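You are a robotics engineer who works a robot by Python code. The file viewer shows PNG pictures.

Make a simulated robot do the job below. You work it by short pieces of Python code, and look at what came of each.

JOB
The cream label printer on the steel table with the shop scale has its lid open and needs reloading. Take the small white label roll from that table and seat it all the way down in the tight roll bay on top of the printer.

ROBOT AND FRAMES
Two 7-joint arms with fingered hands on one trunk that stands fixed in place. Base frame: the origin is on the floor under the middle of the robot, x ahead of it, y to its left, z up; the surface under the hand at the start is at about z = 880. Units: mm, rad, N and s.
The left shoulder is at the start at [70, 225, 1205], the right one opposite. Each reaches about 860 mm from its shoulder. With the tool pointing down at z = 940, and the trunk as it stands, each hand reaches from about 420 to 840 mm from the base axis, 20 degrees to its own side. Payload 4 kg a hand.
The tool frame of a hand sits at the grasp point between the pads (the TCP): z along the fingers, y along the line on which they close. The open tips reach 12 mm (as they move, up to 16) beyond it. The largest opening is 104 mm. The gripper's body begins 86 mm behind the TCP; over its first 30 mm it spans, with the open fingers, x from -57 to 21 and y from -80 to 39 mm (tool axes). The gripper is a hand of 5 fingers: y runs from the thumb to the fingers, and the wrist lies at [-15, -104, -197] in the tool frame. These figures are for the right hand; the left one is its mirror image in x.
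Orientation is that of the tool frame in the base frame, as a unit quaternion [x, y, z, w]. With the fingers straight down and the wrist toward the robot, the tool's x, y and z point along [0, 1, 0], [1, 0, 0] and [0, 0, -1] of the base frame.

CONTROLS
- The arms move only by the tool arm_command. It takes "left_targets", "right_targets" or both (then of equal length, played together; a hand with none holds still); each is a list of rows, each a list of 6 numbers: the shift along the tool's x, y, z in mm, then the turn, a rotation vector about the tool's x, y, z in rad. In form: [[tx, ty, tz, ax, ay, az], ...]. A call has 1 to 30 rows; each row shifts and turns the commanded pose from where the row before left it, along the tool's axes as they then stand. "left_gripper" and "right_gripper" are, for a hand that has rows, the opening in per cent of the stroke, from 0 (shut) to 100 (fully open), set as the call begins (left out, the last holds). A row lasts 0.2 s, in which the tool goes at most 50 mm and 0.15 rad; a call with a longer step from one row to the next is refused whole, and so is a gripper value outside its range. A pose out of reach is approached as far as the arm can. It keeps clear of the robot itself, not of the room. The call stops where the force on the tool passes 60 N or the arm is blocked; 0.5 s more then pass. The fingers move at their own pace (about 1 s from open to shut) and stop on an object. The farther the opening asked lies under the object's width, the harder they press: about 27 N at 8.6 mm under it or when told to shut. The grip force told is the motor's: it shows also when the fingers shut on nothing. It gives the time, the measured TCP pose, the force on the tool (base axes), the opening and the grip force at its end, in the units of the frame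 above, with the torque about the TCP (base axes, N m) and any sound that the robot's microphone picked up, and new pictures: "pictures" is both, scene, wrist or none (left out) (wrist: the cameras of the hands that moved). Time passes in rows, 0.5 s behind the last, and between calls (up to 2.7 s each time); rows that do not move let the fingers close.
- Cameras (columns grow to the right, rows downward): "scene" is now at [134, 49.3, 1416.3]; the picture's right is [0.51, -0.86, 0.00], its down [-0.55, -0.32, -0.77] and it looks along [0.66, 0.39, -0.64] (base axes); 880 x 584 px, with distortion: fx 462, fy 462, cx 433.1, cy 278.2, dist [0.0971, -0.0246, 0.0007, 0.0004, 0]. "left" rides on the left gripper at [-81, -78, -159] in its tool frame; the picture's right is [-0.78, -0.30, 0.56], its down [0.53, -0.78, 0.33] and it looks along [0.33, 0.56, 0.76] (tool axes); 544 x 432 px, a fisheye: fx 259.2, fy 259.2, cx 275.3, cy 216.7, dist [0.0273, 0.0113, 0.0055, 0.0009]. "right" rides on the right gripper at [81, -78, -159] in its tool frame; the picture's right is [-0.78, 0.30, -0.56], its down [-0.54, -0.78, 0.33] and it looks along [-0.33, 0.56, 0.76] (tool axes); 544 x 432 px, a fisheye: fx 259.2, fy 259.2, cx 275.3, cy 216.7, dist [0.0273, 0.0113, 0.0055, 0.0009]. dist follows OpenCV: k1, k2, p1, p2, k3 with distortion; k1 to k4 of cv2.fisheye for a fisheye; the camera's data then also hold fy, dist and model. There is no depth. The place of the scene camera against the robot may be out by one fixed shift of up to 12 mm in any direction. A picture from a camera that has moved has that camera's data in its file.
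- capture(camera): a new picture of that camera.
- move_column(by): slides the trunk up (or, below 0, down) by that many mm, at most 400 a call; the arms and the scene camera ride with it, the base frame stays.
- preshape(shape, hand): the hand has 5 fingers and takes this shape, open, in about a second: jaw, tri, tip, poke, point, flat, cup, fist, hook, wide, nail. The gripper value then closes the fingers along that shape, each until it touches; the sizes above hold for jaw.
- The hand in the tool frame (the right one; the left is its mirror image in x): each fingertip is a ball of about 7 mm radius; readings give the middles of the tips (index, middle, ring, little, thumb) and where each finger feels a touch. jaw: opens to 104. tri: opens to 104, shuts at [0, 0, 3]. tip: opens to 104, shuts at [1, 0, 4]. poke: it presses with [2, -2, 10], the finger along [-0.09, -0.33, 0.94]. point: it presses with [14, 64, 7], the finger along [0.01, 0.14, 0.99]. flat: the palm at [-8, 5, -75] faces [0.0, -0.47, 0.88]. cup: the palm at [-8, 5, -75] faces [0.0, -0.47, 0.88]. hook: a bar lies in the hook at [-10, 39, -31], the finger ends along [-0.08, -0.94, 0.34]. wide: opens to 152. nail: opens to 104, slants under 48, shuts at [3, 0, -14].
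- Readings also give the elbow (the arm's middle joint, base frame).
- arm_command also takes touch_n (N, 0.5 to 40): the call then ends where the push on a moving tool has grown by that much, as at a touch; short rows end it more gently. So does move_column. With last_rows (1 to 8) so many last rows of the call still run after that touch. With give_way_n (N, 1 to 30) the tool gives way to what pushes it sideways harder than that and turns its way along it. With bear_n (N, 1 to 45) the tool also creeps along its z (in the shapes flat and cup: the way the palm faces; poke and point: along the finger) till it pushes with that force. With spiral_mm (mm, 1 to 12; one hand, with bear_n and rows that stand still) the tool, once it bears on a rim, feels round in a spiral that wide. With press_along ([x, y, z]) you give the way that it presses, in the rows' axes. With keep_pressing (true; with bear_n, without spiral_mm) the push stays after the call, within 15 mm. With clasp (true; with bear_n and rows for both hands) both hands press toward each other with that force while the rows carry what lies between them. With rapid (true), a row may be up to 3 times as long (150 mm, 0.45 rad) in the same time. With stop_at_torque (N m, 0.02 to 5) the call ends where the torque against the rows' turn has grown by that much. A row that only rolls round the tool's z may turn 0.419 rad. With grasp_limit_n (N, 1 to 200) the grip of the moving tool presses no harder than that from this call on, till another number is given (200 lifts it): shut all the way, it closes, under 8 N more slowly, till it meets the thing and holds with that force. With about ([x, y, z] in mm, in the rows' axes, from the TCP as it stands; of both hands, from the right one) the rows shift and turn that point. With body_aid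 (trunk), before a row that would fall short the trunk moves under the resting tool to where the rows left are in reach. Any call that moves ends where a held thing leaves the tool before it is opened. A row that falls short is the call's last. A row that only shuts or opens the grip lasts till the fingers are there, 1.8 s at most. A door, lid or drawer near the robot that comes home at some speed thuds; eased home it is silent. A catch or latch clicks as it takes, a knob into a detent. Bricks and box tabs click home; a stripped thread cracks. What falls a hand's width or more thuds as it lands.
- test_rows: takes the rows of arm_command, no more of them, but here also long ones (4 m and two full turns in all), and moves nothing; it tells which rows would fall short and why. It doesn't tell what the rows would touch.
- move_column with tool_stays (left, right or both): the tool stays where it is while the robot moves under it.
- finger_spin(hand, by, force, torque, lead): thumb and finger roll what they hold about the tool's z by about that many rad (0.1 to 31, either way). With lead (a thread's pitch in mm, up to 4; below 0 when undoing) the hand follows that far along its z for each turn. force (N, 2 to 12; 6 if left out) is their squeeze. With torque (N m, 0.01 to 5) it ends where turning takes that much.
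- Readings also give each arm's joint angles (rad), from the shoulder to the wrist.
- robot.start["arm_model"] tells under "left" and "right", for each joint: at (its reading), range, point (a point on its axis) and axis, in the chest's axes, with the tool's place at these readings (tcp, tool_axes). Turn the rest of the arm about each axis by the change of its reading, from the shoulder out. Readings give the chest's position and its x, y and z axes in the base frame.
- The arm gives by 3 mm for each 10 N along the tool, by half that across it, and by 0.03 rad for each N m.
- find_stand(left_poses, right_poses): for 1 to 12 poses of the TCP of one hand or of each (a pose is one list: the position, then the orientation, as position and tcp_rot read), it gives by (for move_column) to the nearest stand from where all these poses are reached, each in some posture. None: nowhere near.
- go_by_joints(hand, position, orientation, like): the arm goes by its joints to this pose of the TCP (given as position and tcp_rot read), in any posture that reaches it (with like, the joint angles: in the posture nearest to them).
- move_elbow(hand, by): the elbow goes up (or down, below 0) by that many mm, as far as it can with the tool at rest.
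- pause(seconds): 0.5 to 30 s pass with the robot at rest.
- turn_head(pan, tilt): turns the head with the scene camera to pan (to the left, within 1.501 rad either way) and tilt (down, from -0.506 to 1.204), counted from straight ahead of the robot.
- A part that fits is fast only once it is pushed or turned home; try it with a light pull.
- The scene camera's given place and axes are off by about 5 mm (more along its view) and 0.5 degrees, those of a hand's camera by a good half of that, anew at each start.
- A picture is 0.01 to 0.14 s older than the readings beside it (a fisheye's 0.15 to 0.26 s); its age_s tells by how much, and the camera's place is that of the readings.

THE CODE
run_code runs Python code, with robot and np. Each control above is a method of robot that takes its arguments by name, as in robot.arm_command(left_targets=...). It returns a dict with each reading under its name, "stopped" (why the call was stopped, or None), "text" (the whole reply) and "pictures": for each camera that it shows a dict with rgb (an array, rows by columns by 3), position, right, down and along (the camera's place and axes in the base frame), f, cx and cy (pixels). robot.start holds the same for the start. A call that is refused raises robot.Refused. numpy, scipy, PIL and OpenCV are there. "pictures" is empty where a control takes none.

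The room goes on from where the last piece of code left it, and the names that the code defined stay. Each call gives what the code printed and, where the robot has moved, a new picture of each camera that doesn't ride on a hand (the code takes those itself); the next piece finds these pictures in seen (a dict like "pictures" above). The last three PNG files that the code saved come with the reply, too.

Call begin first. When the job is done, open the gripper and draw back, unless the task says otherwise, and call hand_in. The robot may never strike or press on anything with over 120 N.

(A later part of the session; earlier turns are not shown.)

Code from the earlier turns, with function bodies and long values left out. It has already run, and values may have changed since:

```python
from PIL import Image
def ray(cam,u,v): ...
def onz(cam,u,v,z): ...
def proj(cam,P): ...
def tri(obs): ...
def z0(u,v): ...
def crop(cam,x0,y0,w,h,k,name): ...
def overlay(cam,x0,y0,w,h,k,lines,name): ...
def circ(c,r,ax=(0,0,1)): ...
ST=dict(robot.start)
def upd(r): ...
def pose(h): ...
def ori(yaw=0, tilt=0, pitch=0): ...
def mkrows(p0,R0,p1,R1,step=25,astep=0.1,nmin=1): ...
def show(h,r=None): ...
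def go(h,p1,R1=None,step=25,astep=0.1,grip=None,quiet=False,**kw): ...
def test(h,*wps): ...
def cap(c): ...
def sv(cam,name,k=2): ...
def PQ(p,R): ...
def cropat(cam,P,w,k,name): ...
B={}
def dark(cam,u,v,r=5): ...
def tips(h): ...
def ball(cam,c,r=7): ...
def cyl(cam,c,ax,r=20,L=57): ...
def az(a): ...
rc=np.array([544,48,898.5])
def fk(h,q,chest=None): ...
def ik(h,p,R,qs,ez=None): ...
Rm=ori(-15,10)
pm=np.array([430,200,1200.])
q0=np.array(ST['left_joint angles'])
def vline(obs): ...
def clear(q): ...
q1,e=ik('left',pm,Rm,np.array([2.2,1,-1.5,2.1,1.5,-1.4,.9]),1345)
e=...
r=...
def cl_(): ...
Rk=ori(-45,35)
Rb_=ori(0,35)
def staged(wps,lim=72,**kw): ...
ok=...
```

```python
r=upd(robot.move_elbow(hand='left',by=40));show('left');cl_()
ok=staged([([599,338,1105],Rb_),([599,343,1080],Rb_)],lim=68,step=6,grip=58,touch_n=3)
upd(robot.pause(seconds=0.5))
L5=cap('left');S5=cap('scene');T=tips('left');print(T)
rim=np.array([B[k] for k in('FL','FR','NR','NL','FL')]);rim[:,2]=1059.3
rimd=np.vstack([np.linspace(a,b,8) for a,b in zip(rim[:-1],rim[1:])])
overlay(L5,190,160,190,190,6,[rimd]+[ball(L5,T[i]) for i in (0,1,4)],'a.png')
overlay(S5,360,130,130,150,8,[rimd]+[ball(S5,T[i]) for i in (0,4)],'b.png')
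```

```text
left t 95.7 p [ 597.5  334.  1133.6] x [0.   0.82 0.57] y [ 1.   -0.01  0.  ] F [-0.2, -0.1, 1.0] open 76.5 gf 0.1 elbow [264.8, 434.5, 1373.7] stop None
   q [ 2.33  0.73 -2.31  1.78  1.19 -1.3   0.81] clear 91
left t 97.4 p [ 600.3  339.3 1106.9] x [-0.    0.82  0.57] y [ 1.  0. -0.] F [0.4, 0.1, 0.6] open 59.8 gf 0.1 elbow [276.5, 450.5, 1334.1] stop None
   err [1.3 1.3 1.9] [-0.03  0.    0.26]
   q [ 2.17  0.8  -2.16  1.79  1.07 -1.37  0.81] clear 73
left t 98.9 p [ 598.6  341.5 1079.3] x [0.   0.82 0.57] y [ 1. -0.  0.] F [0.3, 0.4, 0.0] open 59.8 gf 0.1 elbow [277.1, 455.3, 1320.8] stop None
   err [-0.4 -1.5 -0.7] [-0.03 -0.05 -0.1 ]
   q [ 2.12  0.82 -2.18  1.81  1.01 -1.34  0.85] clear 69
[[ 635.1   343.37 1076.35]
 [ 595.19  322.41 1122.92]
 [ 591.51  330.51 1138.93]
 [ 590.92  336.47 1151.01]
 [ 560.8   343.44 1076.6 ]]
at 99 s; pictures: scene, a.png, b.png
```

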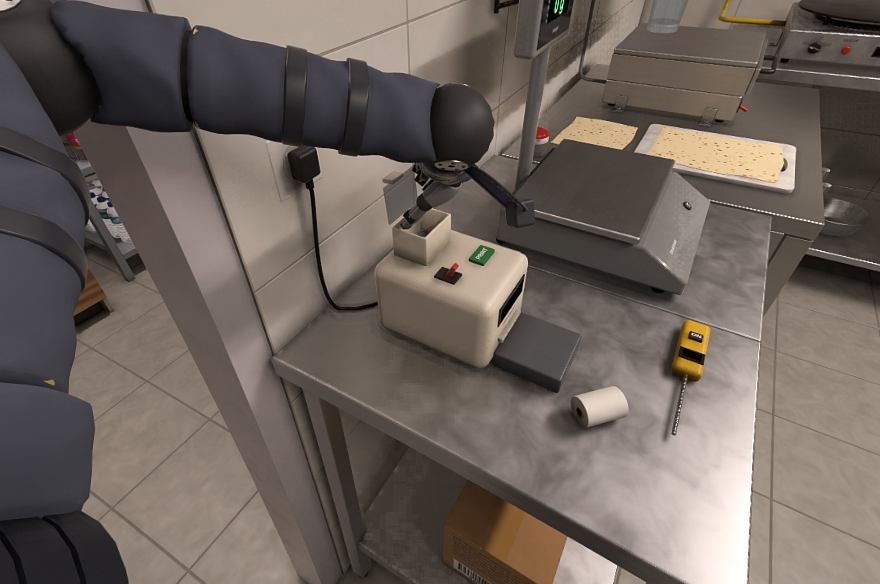

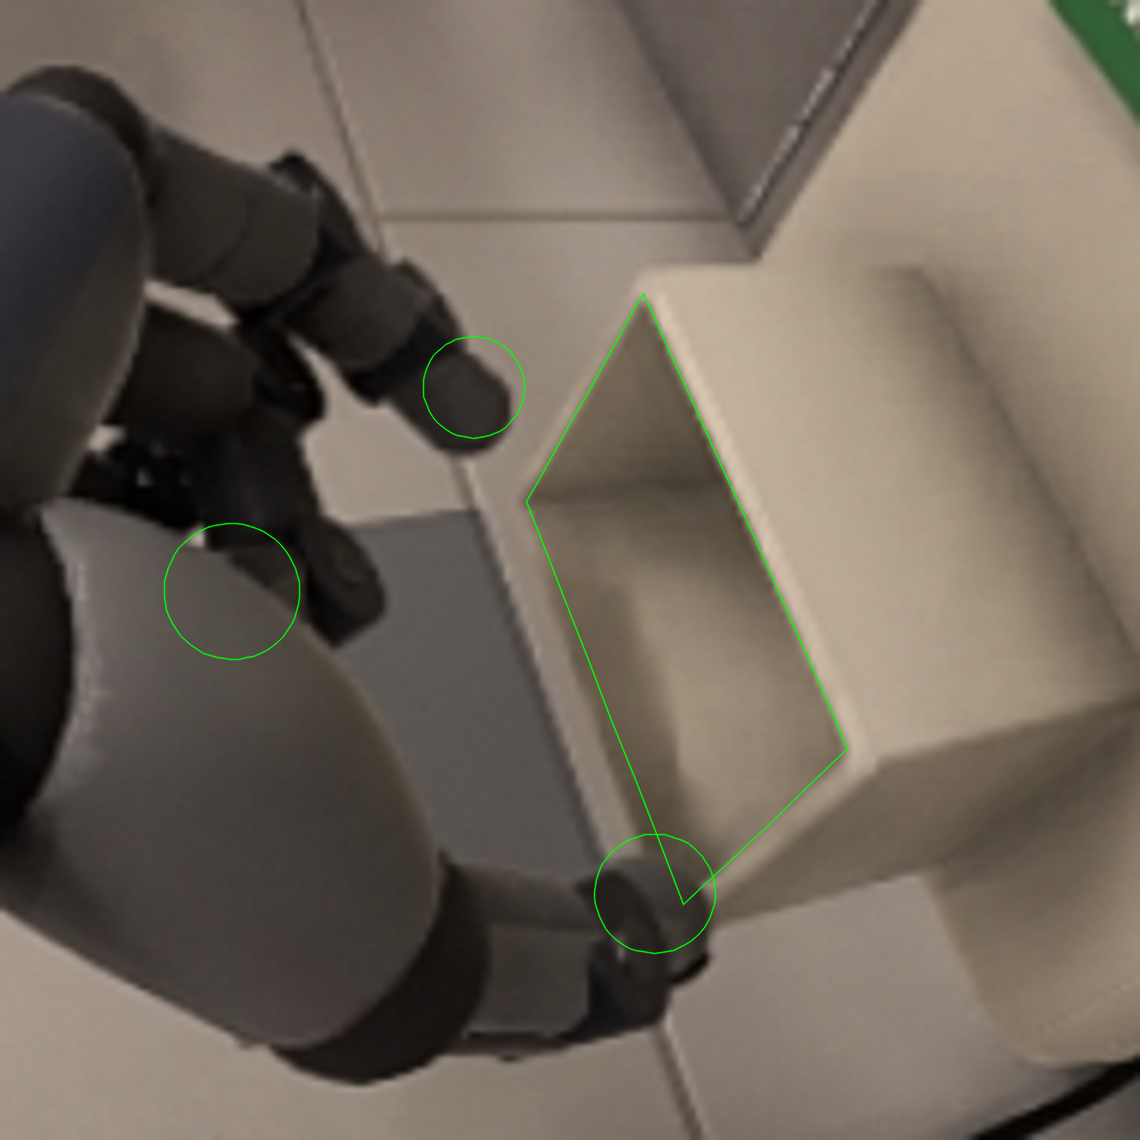

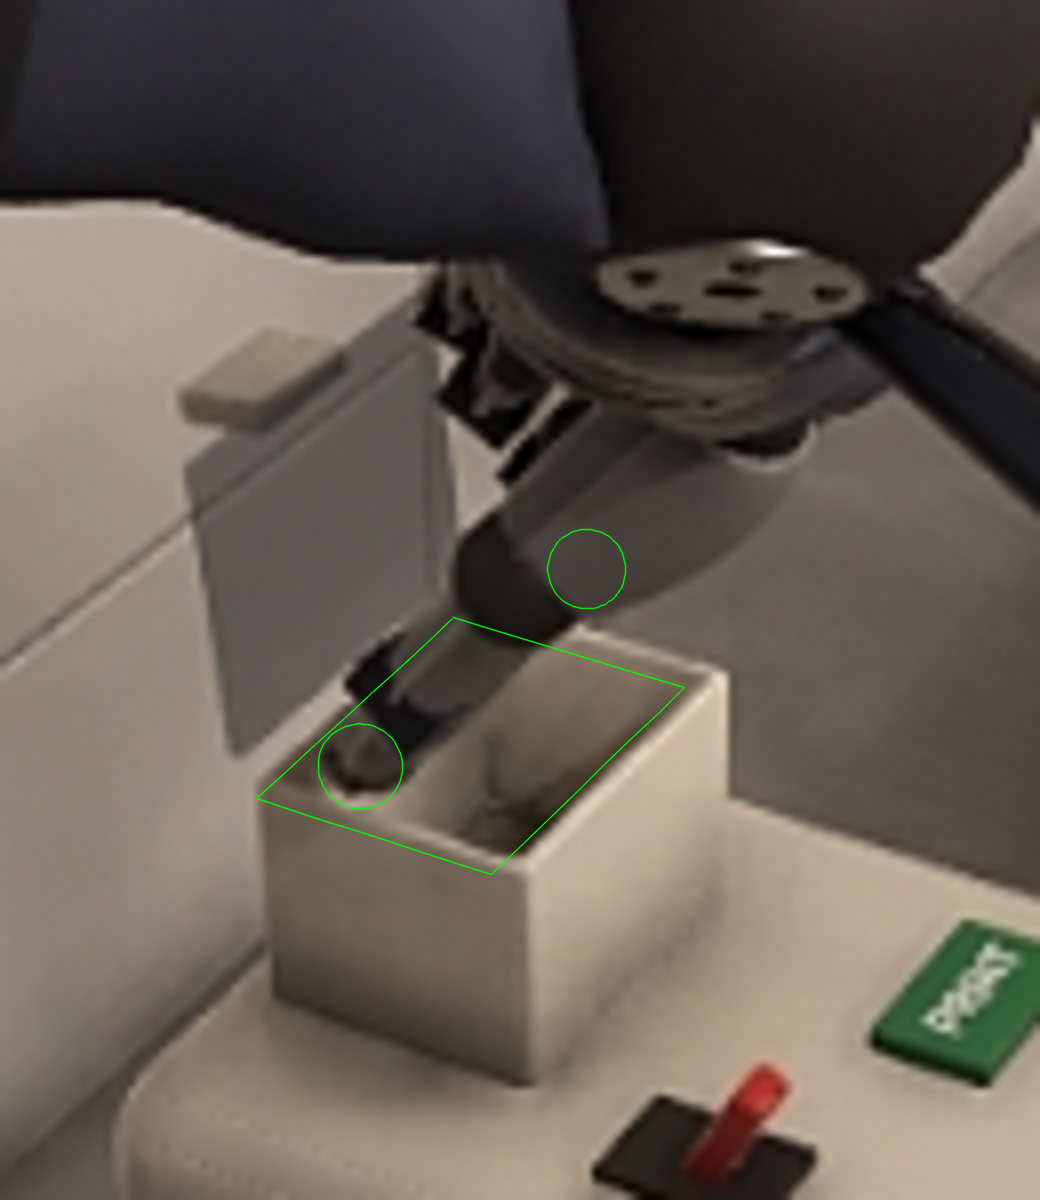

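```python
go('left',[602,342,1075],Rb_,step=2,touch_n=2.5)
upd(robot.pause(seconds=0.5));print(ST['left_position'])
r=robot.arm_command(left_targets=mkrows(*pose('left'),np.array(ST['left_position'])-[0,0,12],pose('left')[1],step=1),touch_n=2);upd(r)
show('left');print(r.get('left_touch'));cl_()
r=upd(robot.pause(seconds=0.6));print(r['left_position'],r['left_mean force'],r.get('left_touch'))
L6=cap('left');T=tips('left');print(T);LP6=pose('left')
overlay(L6,230,190,150,150,8,[ball(L6,T[i]) for i in (0,4)],'a.png')
c6=lambda u,v:(L6,230+(u+.5)/8-.5,190+(v+.5)/8-.5)
go('left',[602,340,1085],Rb_,step=4)
```

```text
left t 100.4 p [ 602.2  342.7 1074.8] x [0.   0.82 0.57] y [ 1. -0. -0.] F [-0.1, 0.1, 0.1] open 59.8 gf 0.1 elbow [282.9, 455.4, 1309.9] stop None
   err [ 0.2  0.7 -0.2] [-0.1   0.02 -0.08]
[602.1, 342.5, 1074.7]
left t 103.7 p [ 602.3  344.2 1067. ] x [0.   0.82 0.57] y [ 1. -0. -0.] F [0.6, 0.2, 0.7] open 60.6 gf 0.1 elbow [283.8, 458.4, 1304.6] stop stopped in row 11 (left hand): the force on the tool changed by as much as was asked; the commanded pose now lies on the row's line, as far along as the tool got
[None, None, None, None, [-3.3, -38.2, 8.2]]
   q [ 2.06  0.83 -2.13  1.8   0.97 -1.36  0.85] clear 64
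[602.3, 344.3, 1067.1] [0.34, 0.06, 0.87] [[-4.8, 35.7, 9.0], None, None, None, [-3.8, -38.6, 9.1]]
[[ 638.81  346.31 1063.46]
 [ 598.93  325.35 1110.59]
 [ 595.23  333.44 1126.61]
 [ 594.63  339.38 1138.7 ]
 [ 564.61  346.46 1064.25]]
left t 105.7 p [ 601.3  338.7 1084.5] x [0.   0.82 0.57] y [ 1. -0.  0.] F [-0.2, 0.0, 0.0] open 60.6 gf 0.0 elbow [281.0, 453.9, 1312.6] stop None
   err [-0.7 -1.3 -0.5] [-0.03 -0.05 -0.1 ]
at 106 s; pictures: scene, a.png
```

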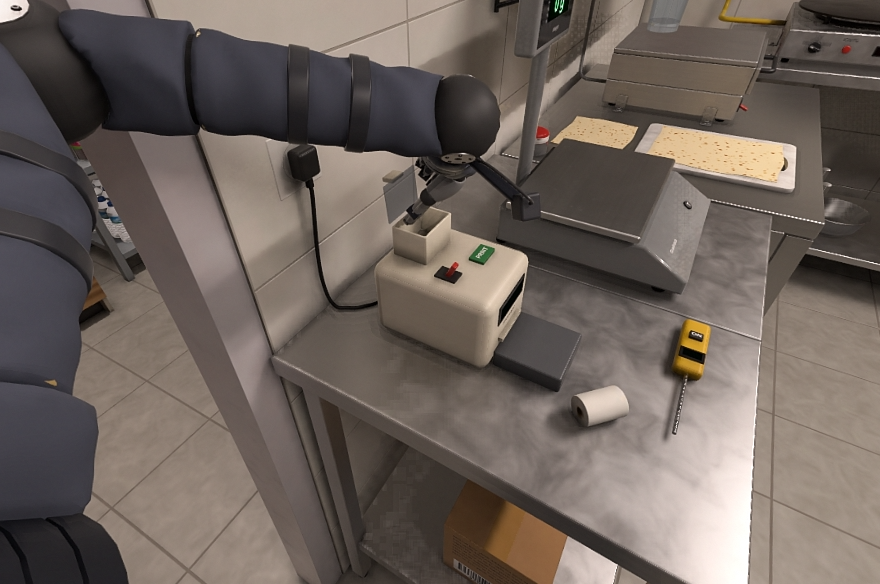

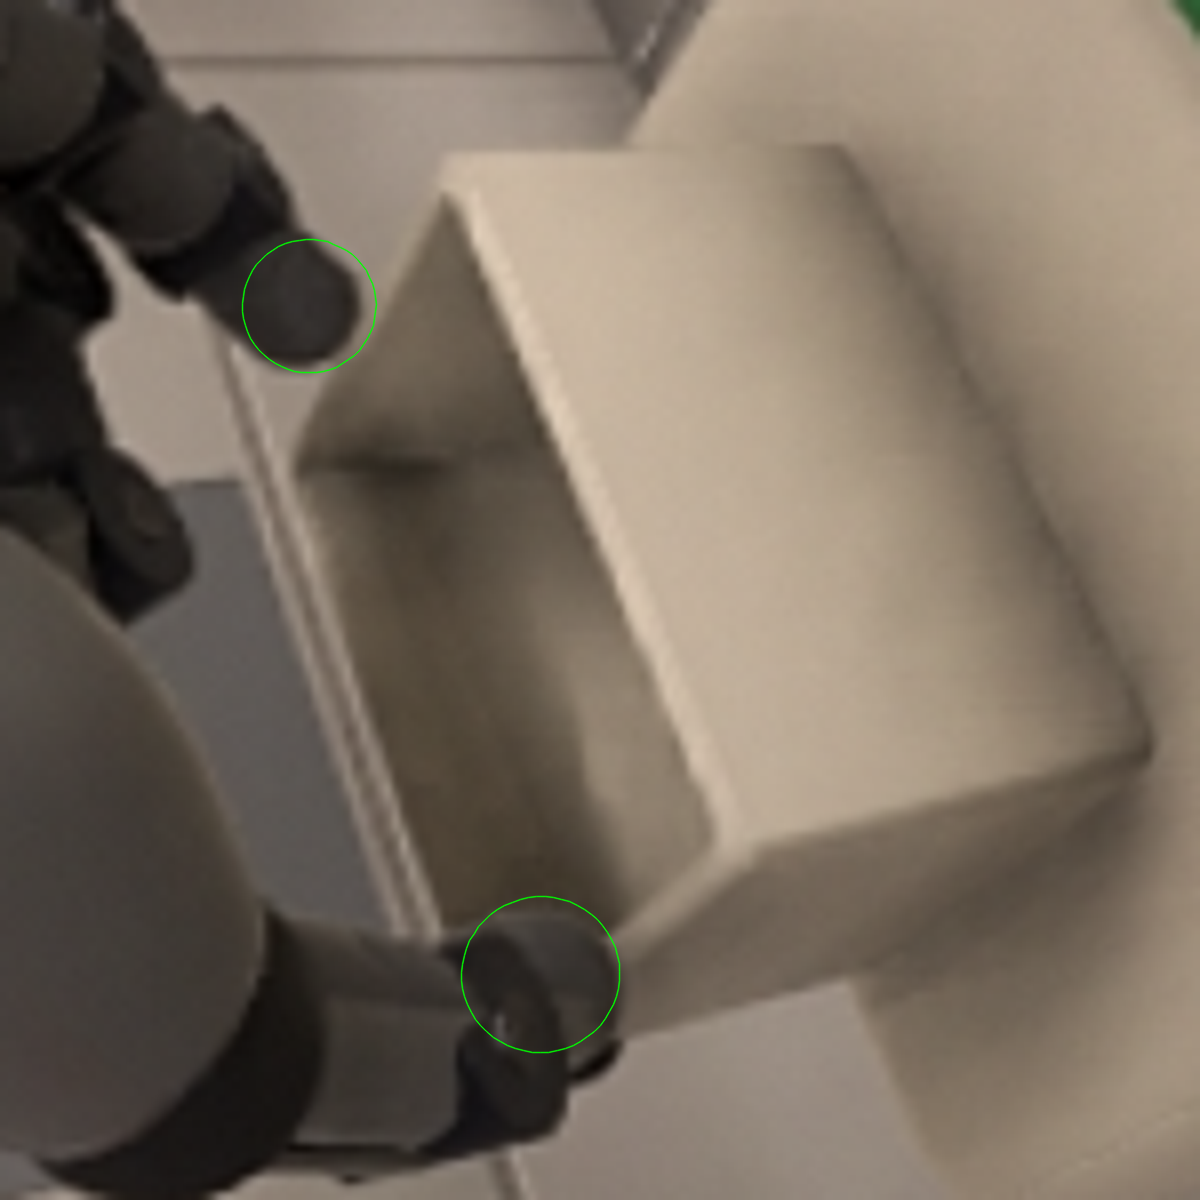

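```python
def corr(cam,R,d=(2.1,-1.9,0.5)):
    c=dict(cam);c['position']=np.array(cam['position'])-R.apply(d);return c
L6c=corr(L6,LP6[1])
for p in [(445,192),(297,465),(717,840)]: print(onz(L6c,*c6(*p)[1:],1057.3),onz(*c6(*p),1057.3))
ok=staged([([601,325,1140],Rb_),([595,220,1140],Rb_),([560,110,1110],ori(-25,35)),(rc+[0,0,110],Rk)],lim=60,step=18,grip=74)
upd(robot.pause(seconds=0.5))
L7=cap('left');T=tips('left');L7c=corr(L7,pose('left')[1])
overlay(L7c,240,140,200,200,6,cyl(L7c,rc,az(-45))+[ball(L7c,T[i]) for i in (0,4)],'a.png')
```

```text
[ 636.28  320.57 1057.3 ] [ 635.32  323.75 1057.3 ]
[ 636.51  369.48 1057.3 ] [ 635.55  373.08 1057.3 ]
[ 567.69  319.82 1057.3 ] [ 566.16  322.99 1057.3 ]
left t 107.1 p [ 601.3  324.3 1140.7] x [-0.01  0.82  0.57] y [ 1.    0.01 -0.  ] F [-0.5, -1.1, 0.4] open 75.8 gf 0.1 elbow [280.0, 444.3, 1337.6] stop None
   err [ 0.3 -0.7  0.7] [0.05 0.03 0.43]
   q [ 2.17  0.78 -2.06  1.76  1.11 -1.45  0.76] clear 76
left t 108.7 p [ 594.5  219.7 1138.2] x [0.   0.82 0.57] y [ 1. -0. -0.] F [-0.3, 0.7, 0.4] open 75.8 gf 0.0 elbow [324.4, 378.7, 1353.7] stop None
   err [-0.5 -0.3 -1.8] [ 0.05  0.02 -0.08]
   q [ 2.13  0.54 -1.99  1.73  1.18 -1.56  0.93] clear 109
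left t 110.6 p [ 559.6  111.  1109.2] x [0.35 0.74 0.57] y [ 0.91 -0.43  0.  ] F [0.2, -0.6, -0.3] open 75.8 gf 0.1 elbow [335.9, 352.6, 1351.1] stop None
   err [-0.4  1.  -0.8] [-0.   -0.02 -0.19]
   q [ 2.1   0.46 -1.93  1.94  1.11 -1.4   0.89] clear 130
left t 112.6 p [ 543.8   47.4 1010.8] x [0.58 0.58 0.57] y [ 0.71 -0.7  -0.  ] F [0.2, 0.2, 1.2] open 75.8 gf 0.1 elbow [365.6, 334.7, 1300.2] stop None
   err [-0.2 -0.6  2.3] [-0.09  0.29  0.28]
   q [ 1.92  0.39 -2.02  2.02  0.8  -1.18  0.93] clear 149
at 113 s; pictures: scene, a.png
```

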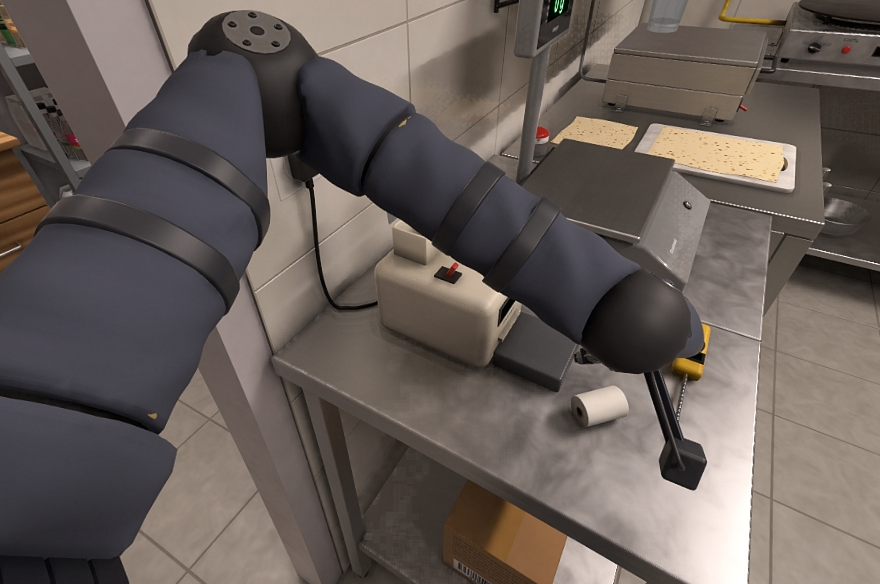

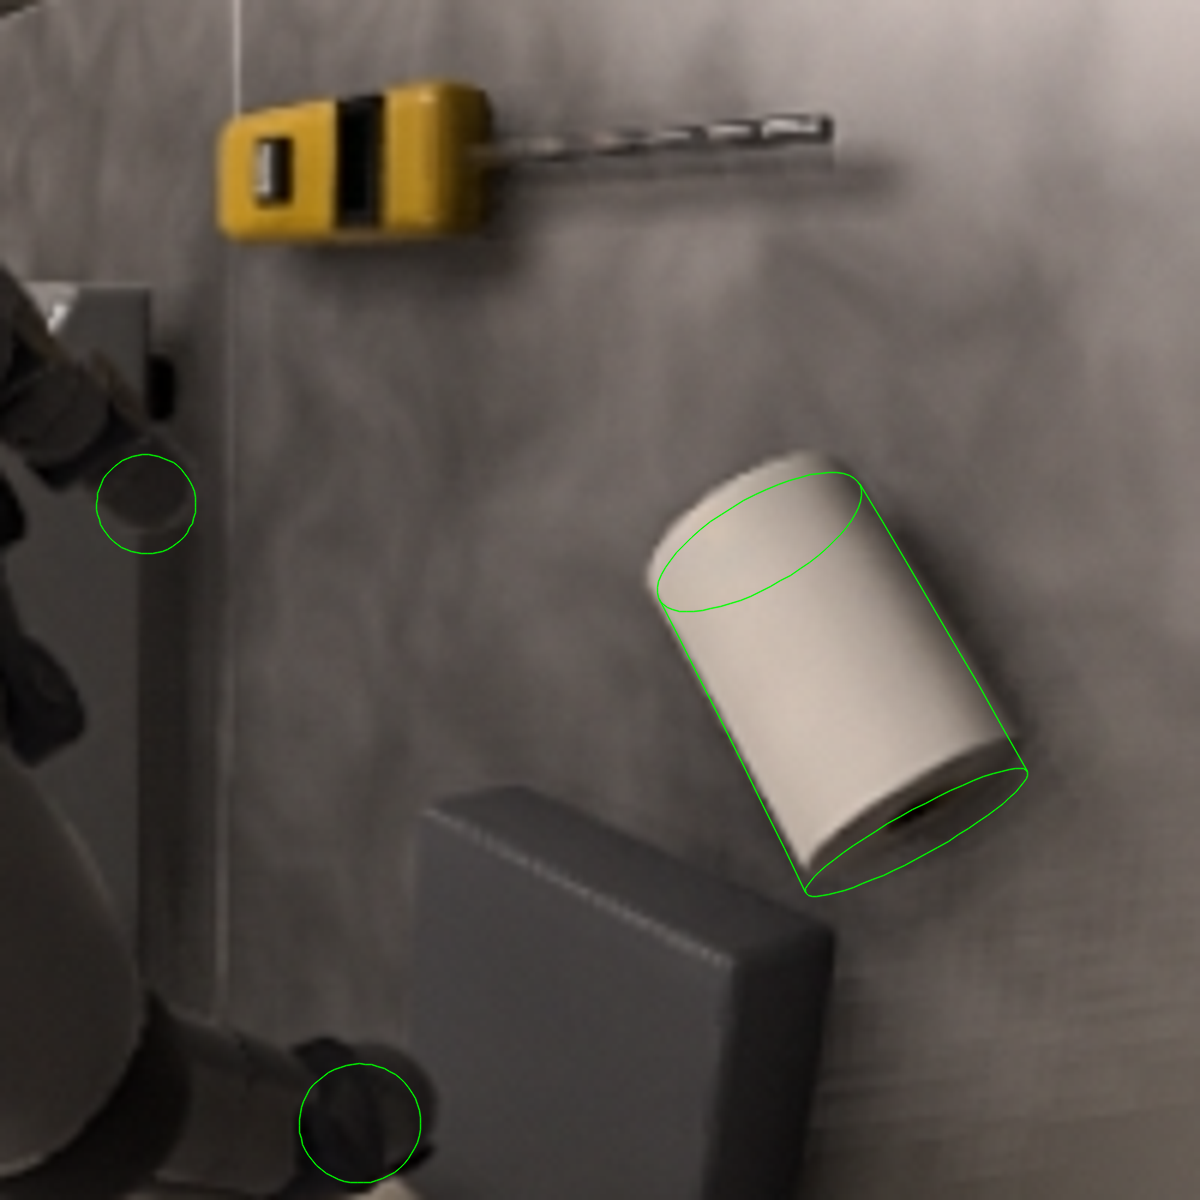

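```python
rc=np.array([547.2,44.8,898.])
gl=rc+[0,0,10.5]-Rk.apply([0,0,3.5])
ok=staged([(gl+[0,0,35],Rk)],lim=60,step=10)
upd(robot.pause(seconds=0.5))
L7=cap('left');T=tips('left');L7c=corr(L7,pose('left')[1])
overlay(L7c,230,170,170,170,7,cyl(L7c,rc,az(-45))+[ball(L7c,T[i]) for i in (0,4)],'a.png')
```

```text
left t 115.0 p [546.7  42.7 945.1] x [0.58 0.58 0.58] y [ 0.71 -0.71 -0.  ] F [0.0, 0.3, -0.2] open 75.8 gf 0.2 elbow [380.7, 321.2, 1261.4] stop None
   err [ 0.92 -0.68 -1.27] [ 0.22 -0.17 -0.09]
   q [ 1.78  0.35 -2.09  1.97  0.63 -1.17  1.01] clear 163
at 115 s; pictures: scene, a.png
```

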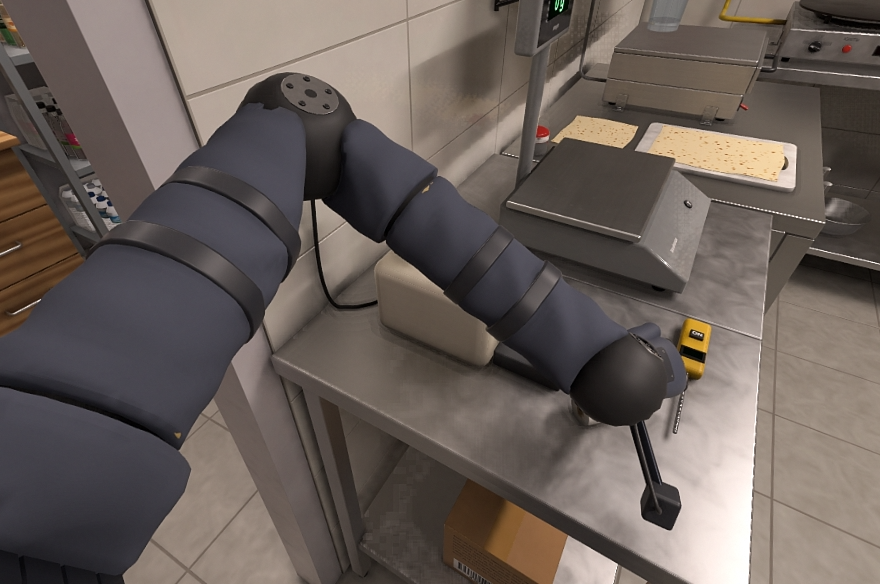

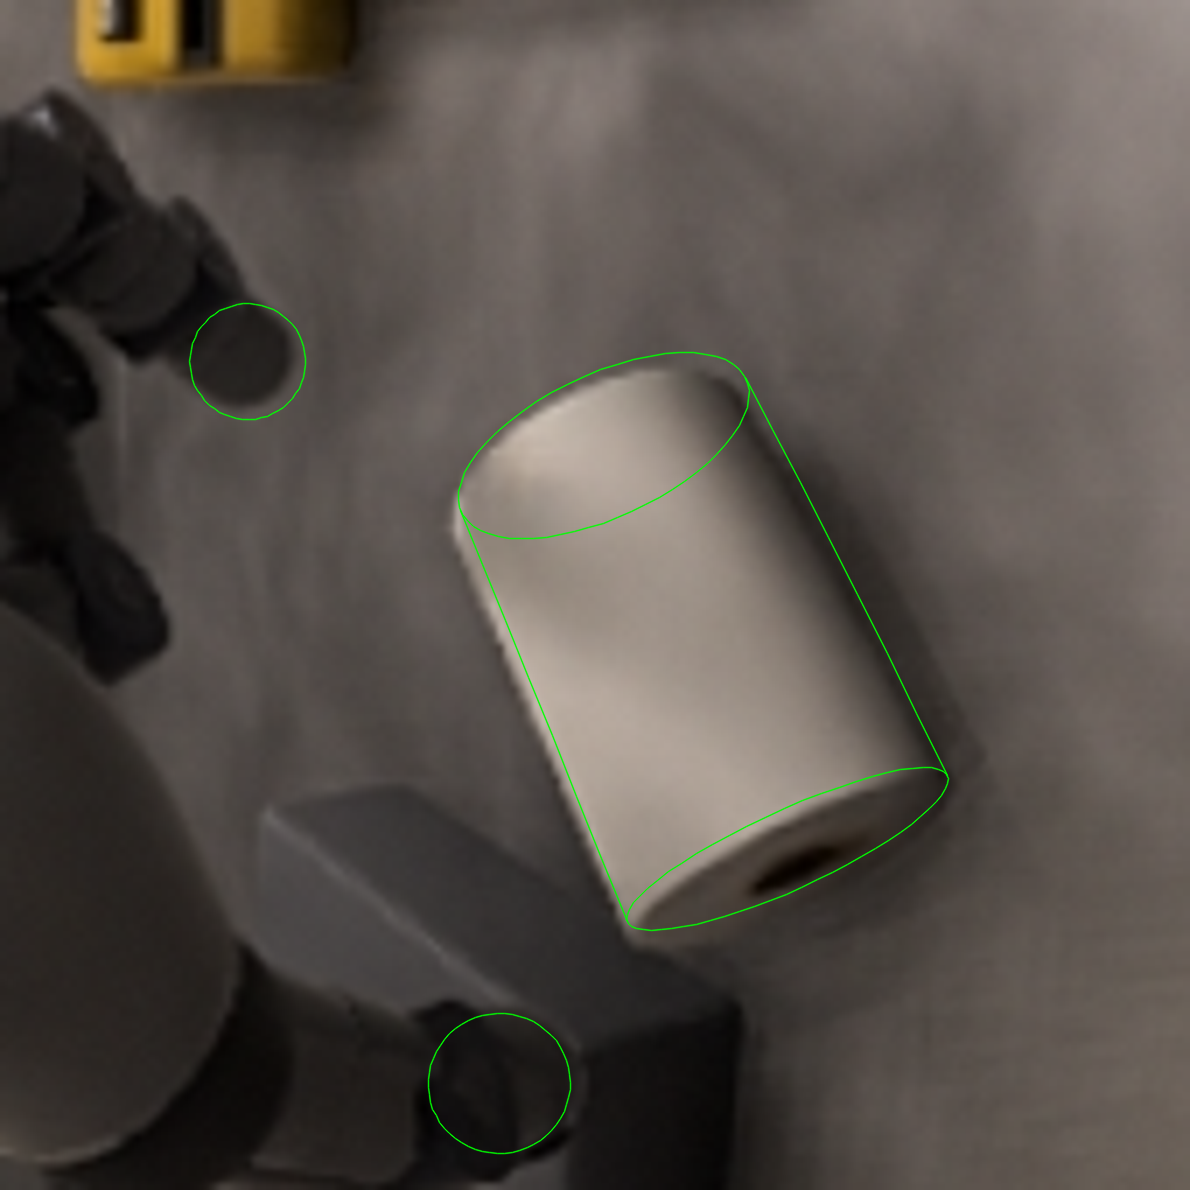

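```python
rc=np.array([546.3,46.5,898.])
gl=rc+[0,0,10.0]-Rk.apply([0,0,3.5])
ok=staged([(gl,Rk)],lim=60,step=4,touch_n=3)
upd(robot.pause(seconds=0.5))
L7=cap('left');T=tips('left');L7c=corr(L7,pose('left')[1]);print(T,T[[0,4]].mean(0)-rc)
overlay(L7c,200,190,170,170,7,cyl(L7c,rc,az(-45))+[ball(L7c,T[i]) for i in (0,4)],'a.png')
```

```text
left t 117.7 p [544.6  46.1 909.9] x [0.59 0.58 0.57] y [ 0.7  -0.71 -0.01] F [0.2, -1.0, -0.1] open 75.8 gf 0.0 elbow [386.4, 321.1, 1233.7] stop None
   err [-0.28  1.02 -0.97] [ 0.05  0.42 -0.31]
   q [ 1.7   0.34 -2.11  1.95  0.55 -1.16  1.04] clear 164
[[577.19  15.86 906.64]
 [529.    35.23 953.56]
 [532.21  43.53 969.57]
 [536.08  48.13 981.64]
 [513.67  80.32 907.5 ]] [-0.87  1.59  9.07]
at 118 s; pictures: scene, a.png
```

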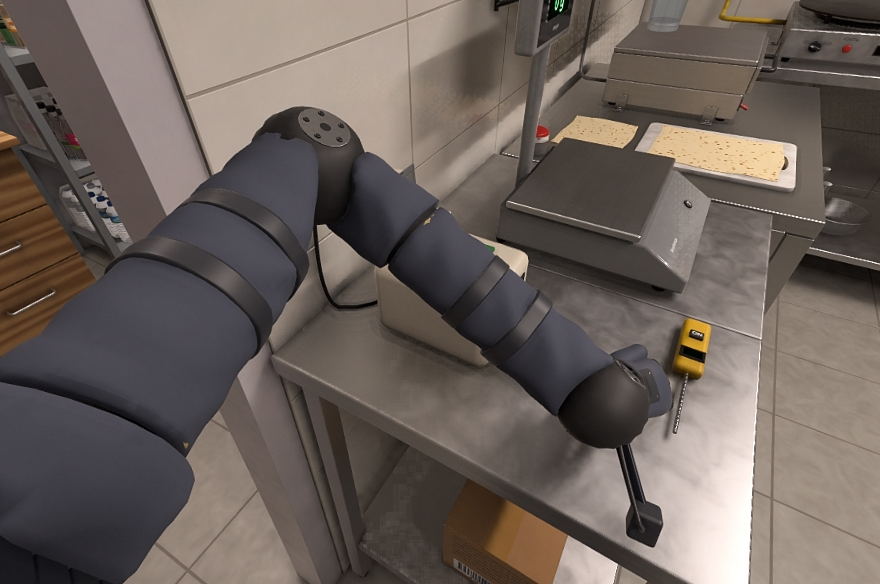

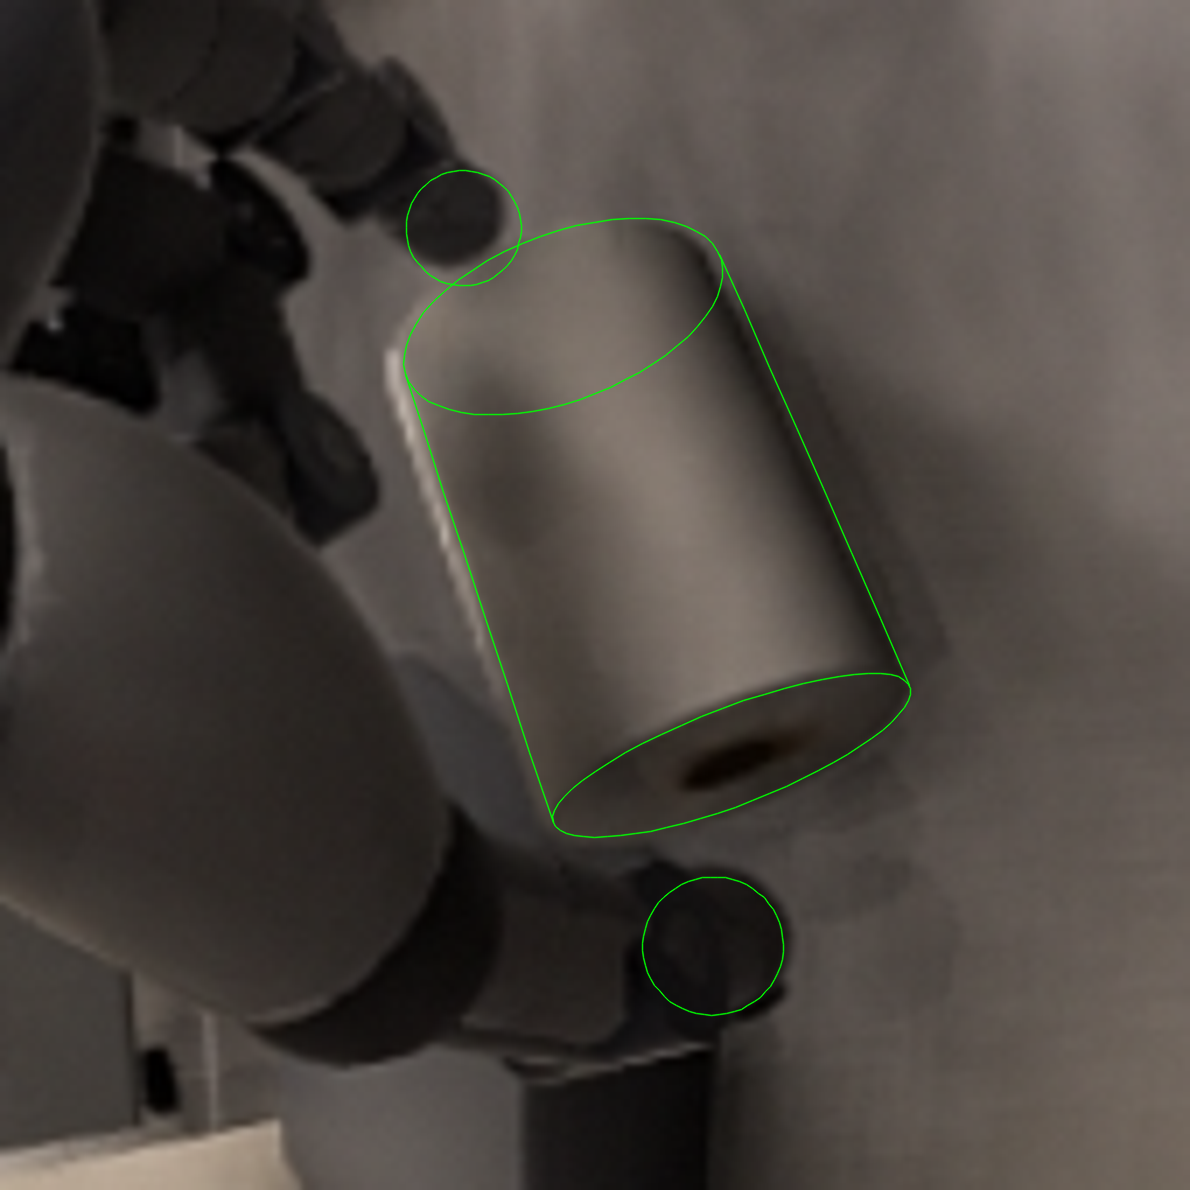

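```python
r=upd(robot.arm_command(left_targets=[[0]*6]*2,left_gripper=63));print(r['left_opening'],r.get('left_touch'))
r=upd(robot.arm_command(left_targets=[[0]*6]*7,left_gripper=42,grasp_limit_n=6));print(r['left_opening'],r['left_grip_force'],r.get('left_touch'),r['left_fingertips'],r['left_mean force'],r['stopped'])
La=cap('left');p,R=pose('left');rc_t=R.inv().apply(rc-p);print(rc_t)
go('left',p+[0,0,8],Rk,step=2)
upd(robot.pause(seconds=0.5));Lb=cap('left')
r=upd(robot.pause(seconds=6));Lc=cap('left');print(r['left_opening'],r['left_grip_force'],r.get('left_touch'),r['left_mean force'])
Image.fromarray(np.hstack([x['rgb'][200:340,220:350] for x in (La,Lb,Lc)])).resize((1950,700),Image.BICUBIC).save('a.png')
```

```text
65.7 None
51.8 6.4 [[-0.2, 28.2, 3.7], None, None, None, [0.0, -29.1, 3.0]] [[0.3, 32.6, 3.9], [9.1, -3.1, -58.8], [25.3, -4.6, -65.5], [36.9, -5.8, -69.8], [-0.1, -34.8, 3.4]] [-0.07, 0.01, -0.05] None
[-5.62  1.02 10.58]
left t 123.0 p [545.6  46.1 918.8] x [0.57 0.58 0.58] y [ 0.71 -0.7  -0.  ] F [0.3, 0.6, 0.2] open 52.3 gf 6.2 elbow [382.3, 320.1, 1238.2] stop None
   err [ 1.  -0.1  0.9] [ 0.29 -0.06  0.33]
52.3 5.9 [[0.2, 27.5, 4.2], None, None, None, [0.5, -29.2, 2.6]] [-0.05, 0.04, -0.52]
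at 129 s; pictures: scene, a.png
```

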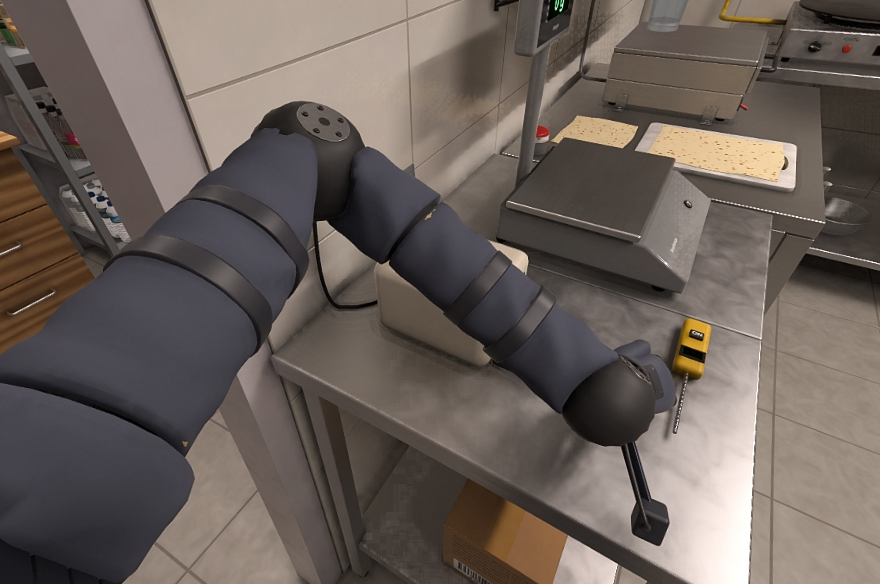

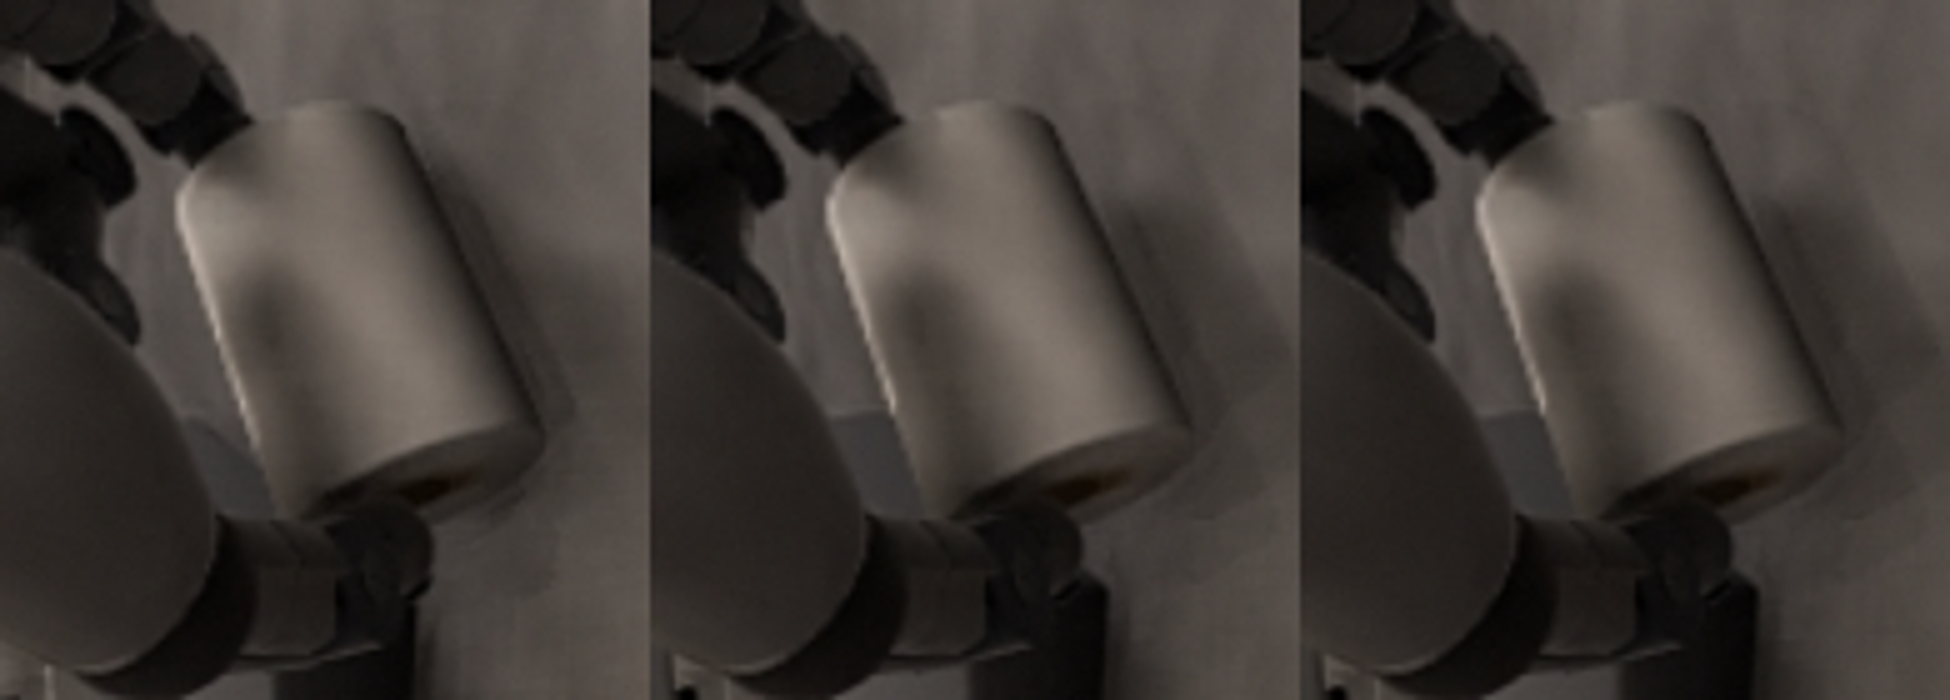

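```python
ok=staged([([546,46,1000],Rk),([560,90,1100],ori(-25,35)),([595,180,1120],Rb_),([602,270,1115],Rb_),([602,315,1110],Rb_),([602.5,336,1102],Rb_)],lim=62,step=12,astep=0.05)
r=upd(robot.pause(seconds=0.6));print(ok,r.get('left_touch'))
rc_t[1]=-0.6
bc=np.array([602,344.8,1057.3])
def rect(c,a,b):
    k=np.array([[a,b,0],[a,-b,0],[-a,-b,0],[-a,b,0],[a,b,0]])/2+c
    return np.vstack([np.linspace(u,v,8) for u,v in zip(k[:-1],k[1:])])
def look():
    L=cap('left');S=cap('scene');p,R=pose('left');c=p+R.apply(rc_t);ax=R.apply([0,1,0]);print('roll',c,ax)
    overlay(corr(L,R),210,190,170,170,7,cyl(corr(L,R),c,ax)+[rect(bc,68.6,49)],'a.png')
    overlay(S,370,150,110,120,9,cyl(S,c,ax)+[rect(bc,68.6,49)],'b.png')
    return L,S
L9,S9=look()
```

```text
left t 131.2 p [ 544.8   44.9 1000.7] x [0.58 0.58 0.57] y [ 0.7  -0.71  0.  ] F [-0.1, -0.6, 0.2] open 52.2 gf 6.1 elbow [370.8, 337.6, 1293.6] stop None
   err [-1.2 -1.1  0.7] [-0.28  0.17 -0.22]
   q [ 1.88  0.39 -2.02  2.02  0.76 -1.18  0.93] clear 149
left t 133.6 p [ 559.9   91.3 1100.6] x [0.34 0.74 0.57] y [ 0.91 -0.42  0.  ] F [0.1, 0.0, -0.8] open 52.2 gf 5.9 elbow [349.8, 335.9, 1343.4] stop None
   err [-0.1  1.3  0.6] [-0.07 -0.24  0.  ]
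   q [ 2.06  0.4  -1.92  1.92  1.08 -1.42  0.94] clear 148
left t 136.0 p [ 593.3  181.4 1118.6] x [-0.    0.82  0.57] y [1. 0. 0.] F [0.2, 0.8, -0.3] open 52.2 gf 5.8 elbow [342.6, 350.6, 1348.8] stop None
   err [-1.7  1.4 -1.4] [ 0.05 -0.02  0.08]
   q [ 2.08  0.43 -1.98  1.7   1.18 -1.58  1.01] clear 136
left t 138.1 p [ 602.3  269.5 1115.6] x [0.   0.82 0.57] y [ 1. -0.  0.] F [-0.3, -0.5, -0.8] open 51.9 gf 5.9 elbow [310.0, 409.3, 1336.3] stop None
   err [ 0.3 -0.5  0.6] [-0.03 -0.05 -0.1 ]
   q [ 2.1   0.65 -2.03  1.76  1.1  -1.49  0.88] clear 82
left t 139.4 p [ 603.7  314.1 1110.5] x [0.   0.82 0.57] y [ 1. -0.  0.] F [0.1, 0.0, -0.5] open 51.9 gf 6.2 elbow [291.1, 441.0, 1324.8] stop None
   err [ 1.7 -0.9  0.5] [-0.03 -0.05 -0.1 ]
   q [ 2.11  0.76 -2.07  1.78  1.06 -1.43  0.82] clear 70
left t 140.3 p [ 601.8  336.1 1100.5] x [0.   0.82 0.57] y [ 1. -0.  0.] F [-0.9, 0.0, -0.4] open 51.6 gf 6.4 elbow [282.0, 453.9, 1319.3] stop None
   err [-0.7  0.1 -1.5] [-0.03 -0.05 -0.1 ]
   q [ 2.1   0.82 -2.08  1.79  1.03 -1.41  0.8 ] clear 67
True [[0.3, 27.8, 4.2], None, None, None, [0.4, -29.4, 3.3]]
roll [ 601.21  337.56 1088.91] [ 1. -0.  0.]
at 141 s; pictures: scene, a.png, b.png
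```

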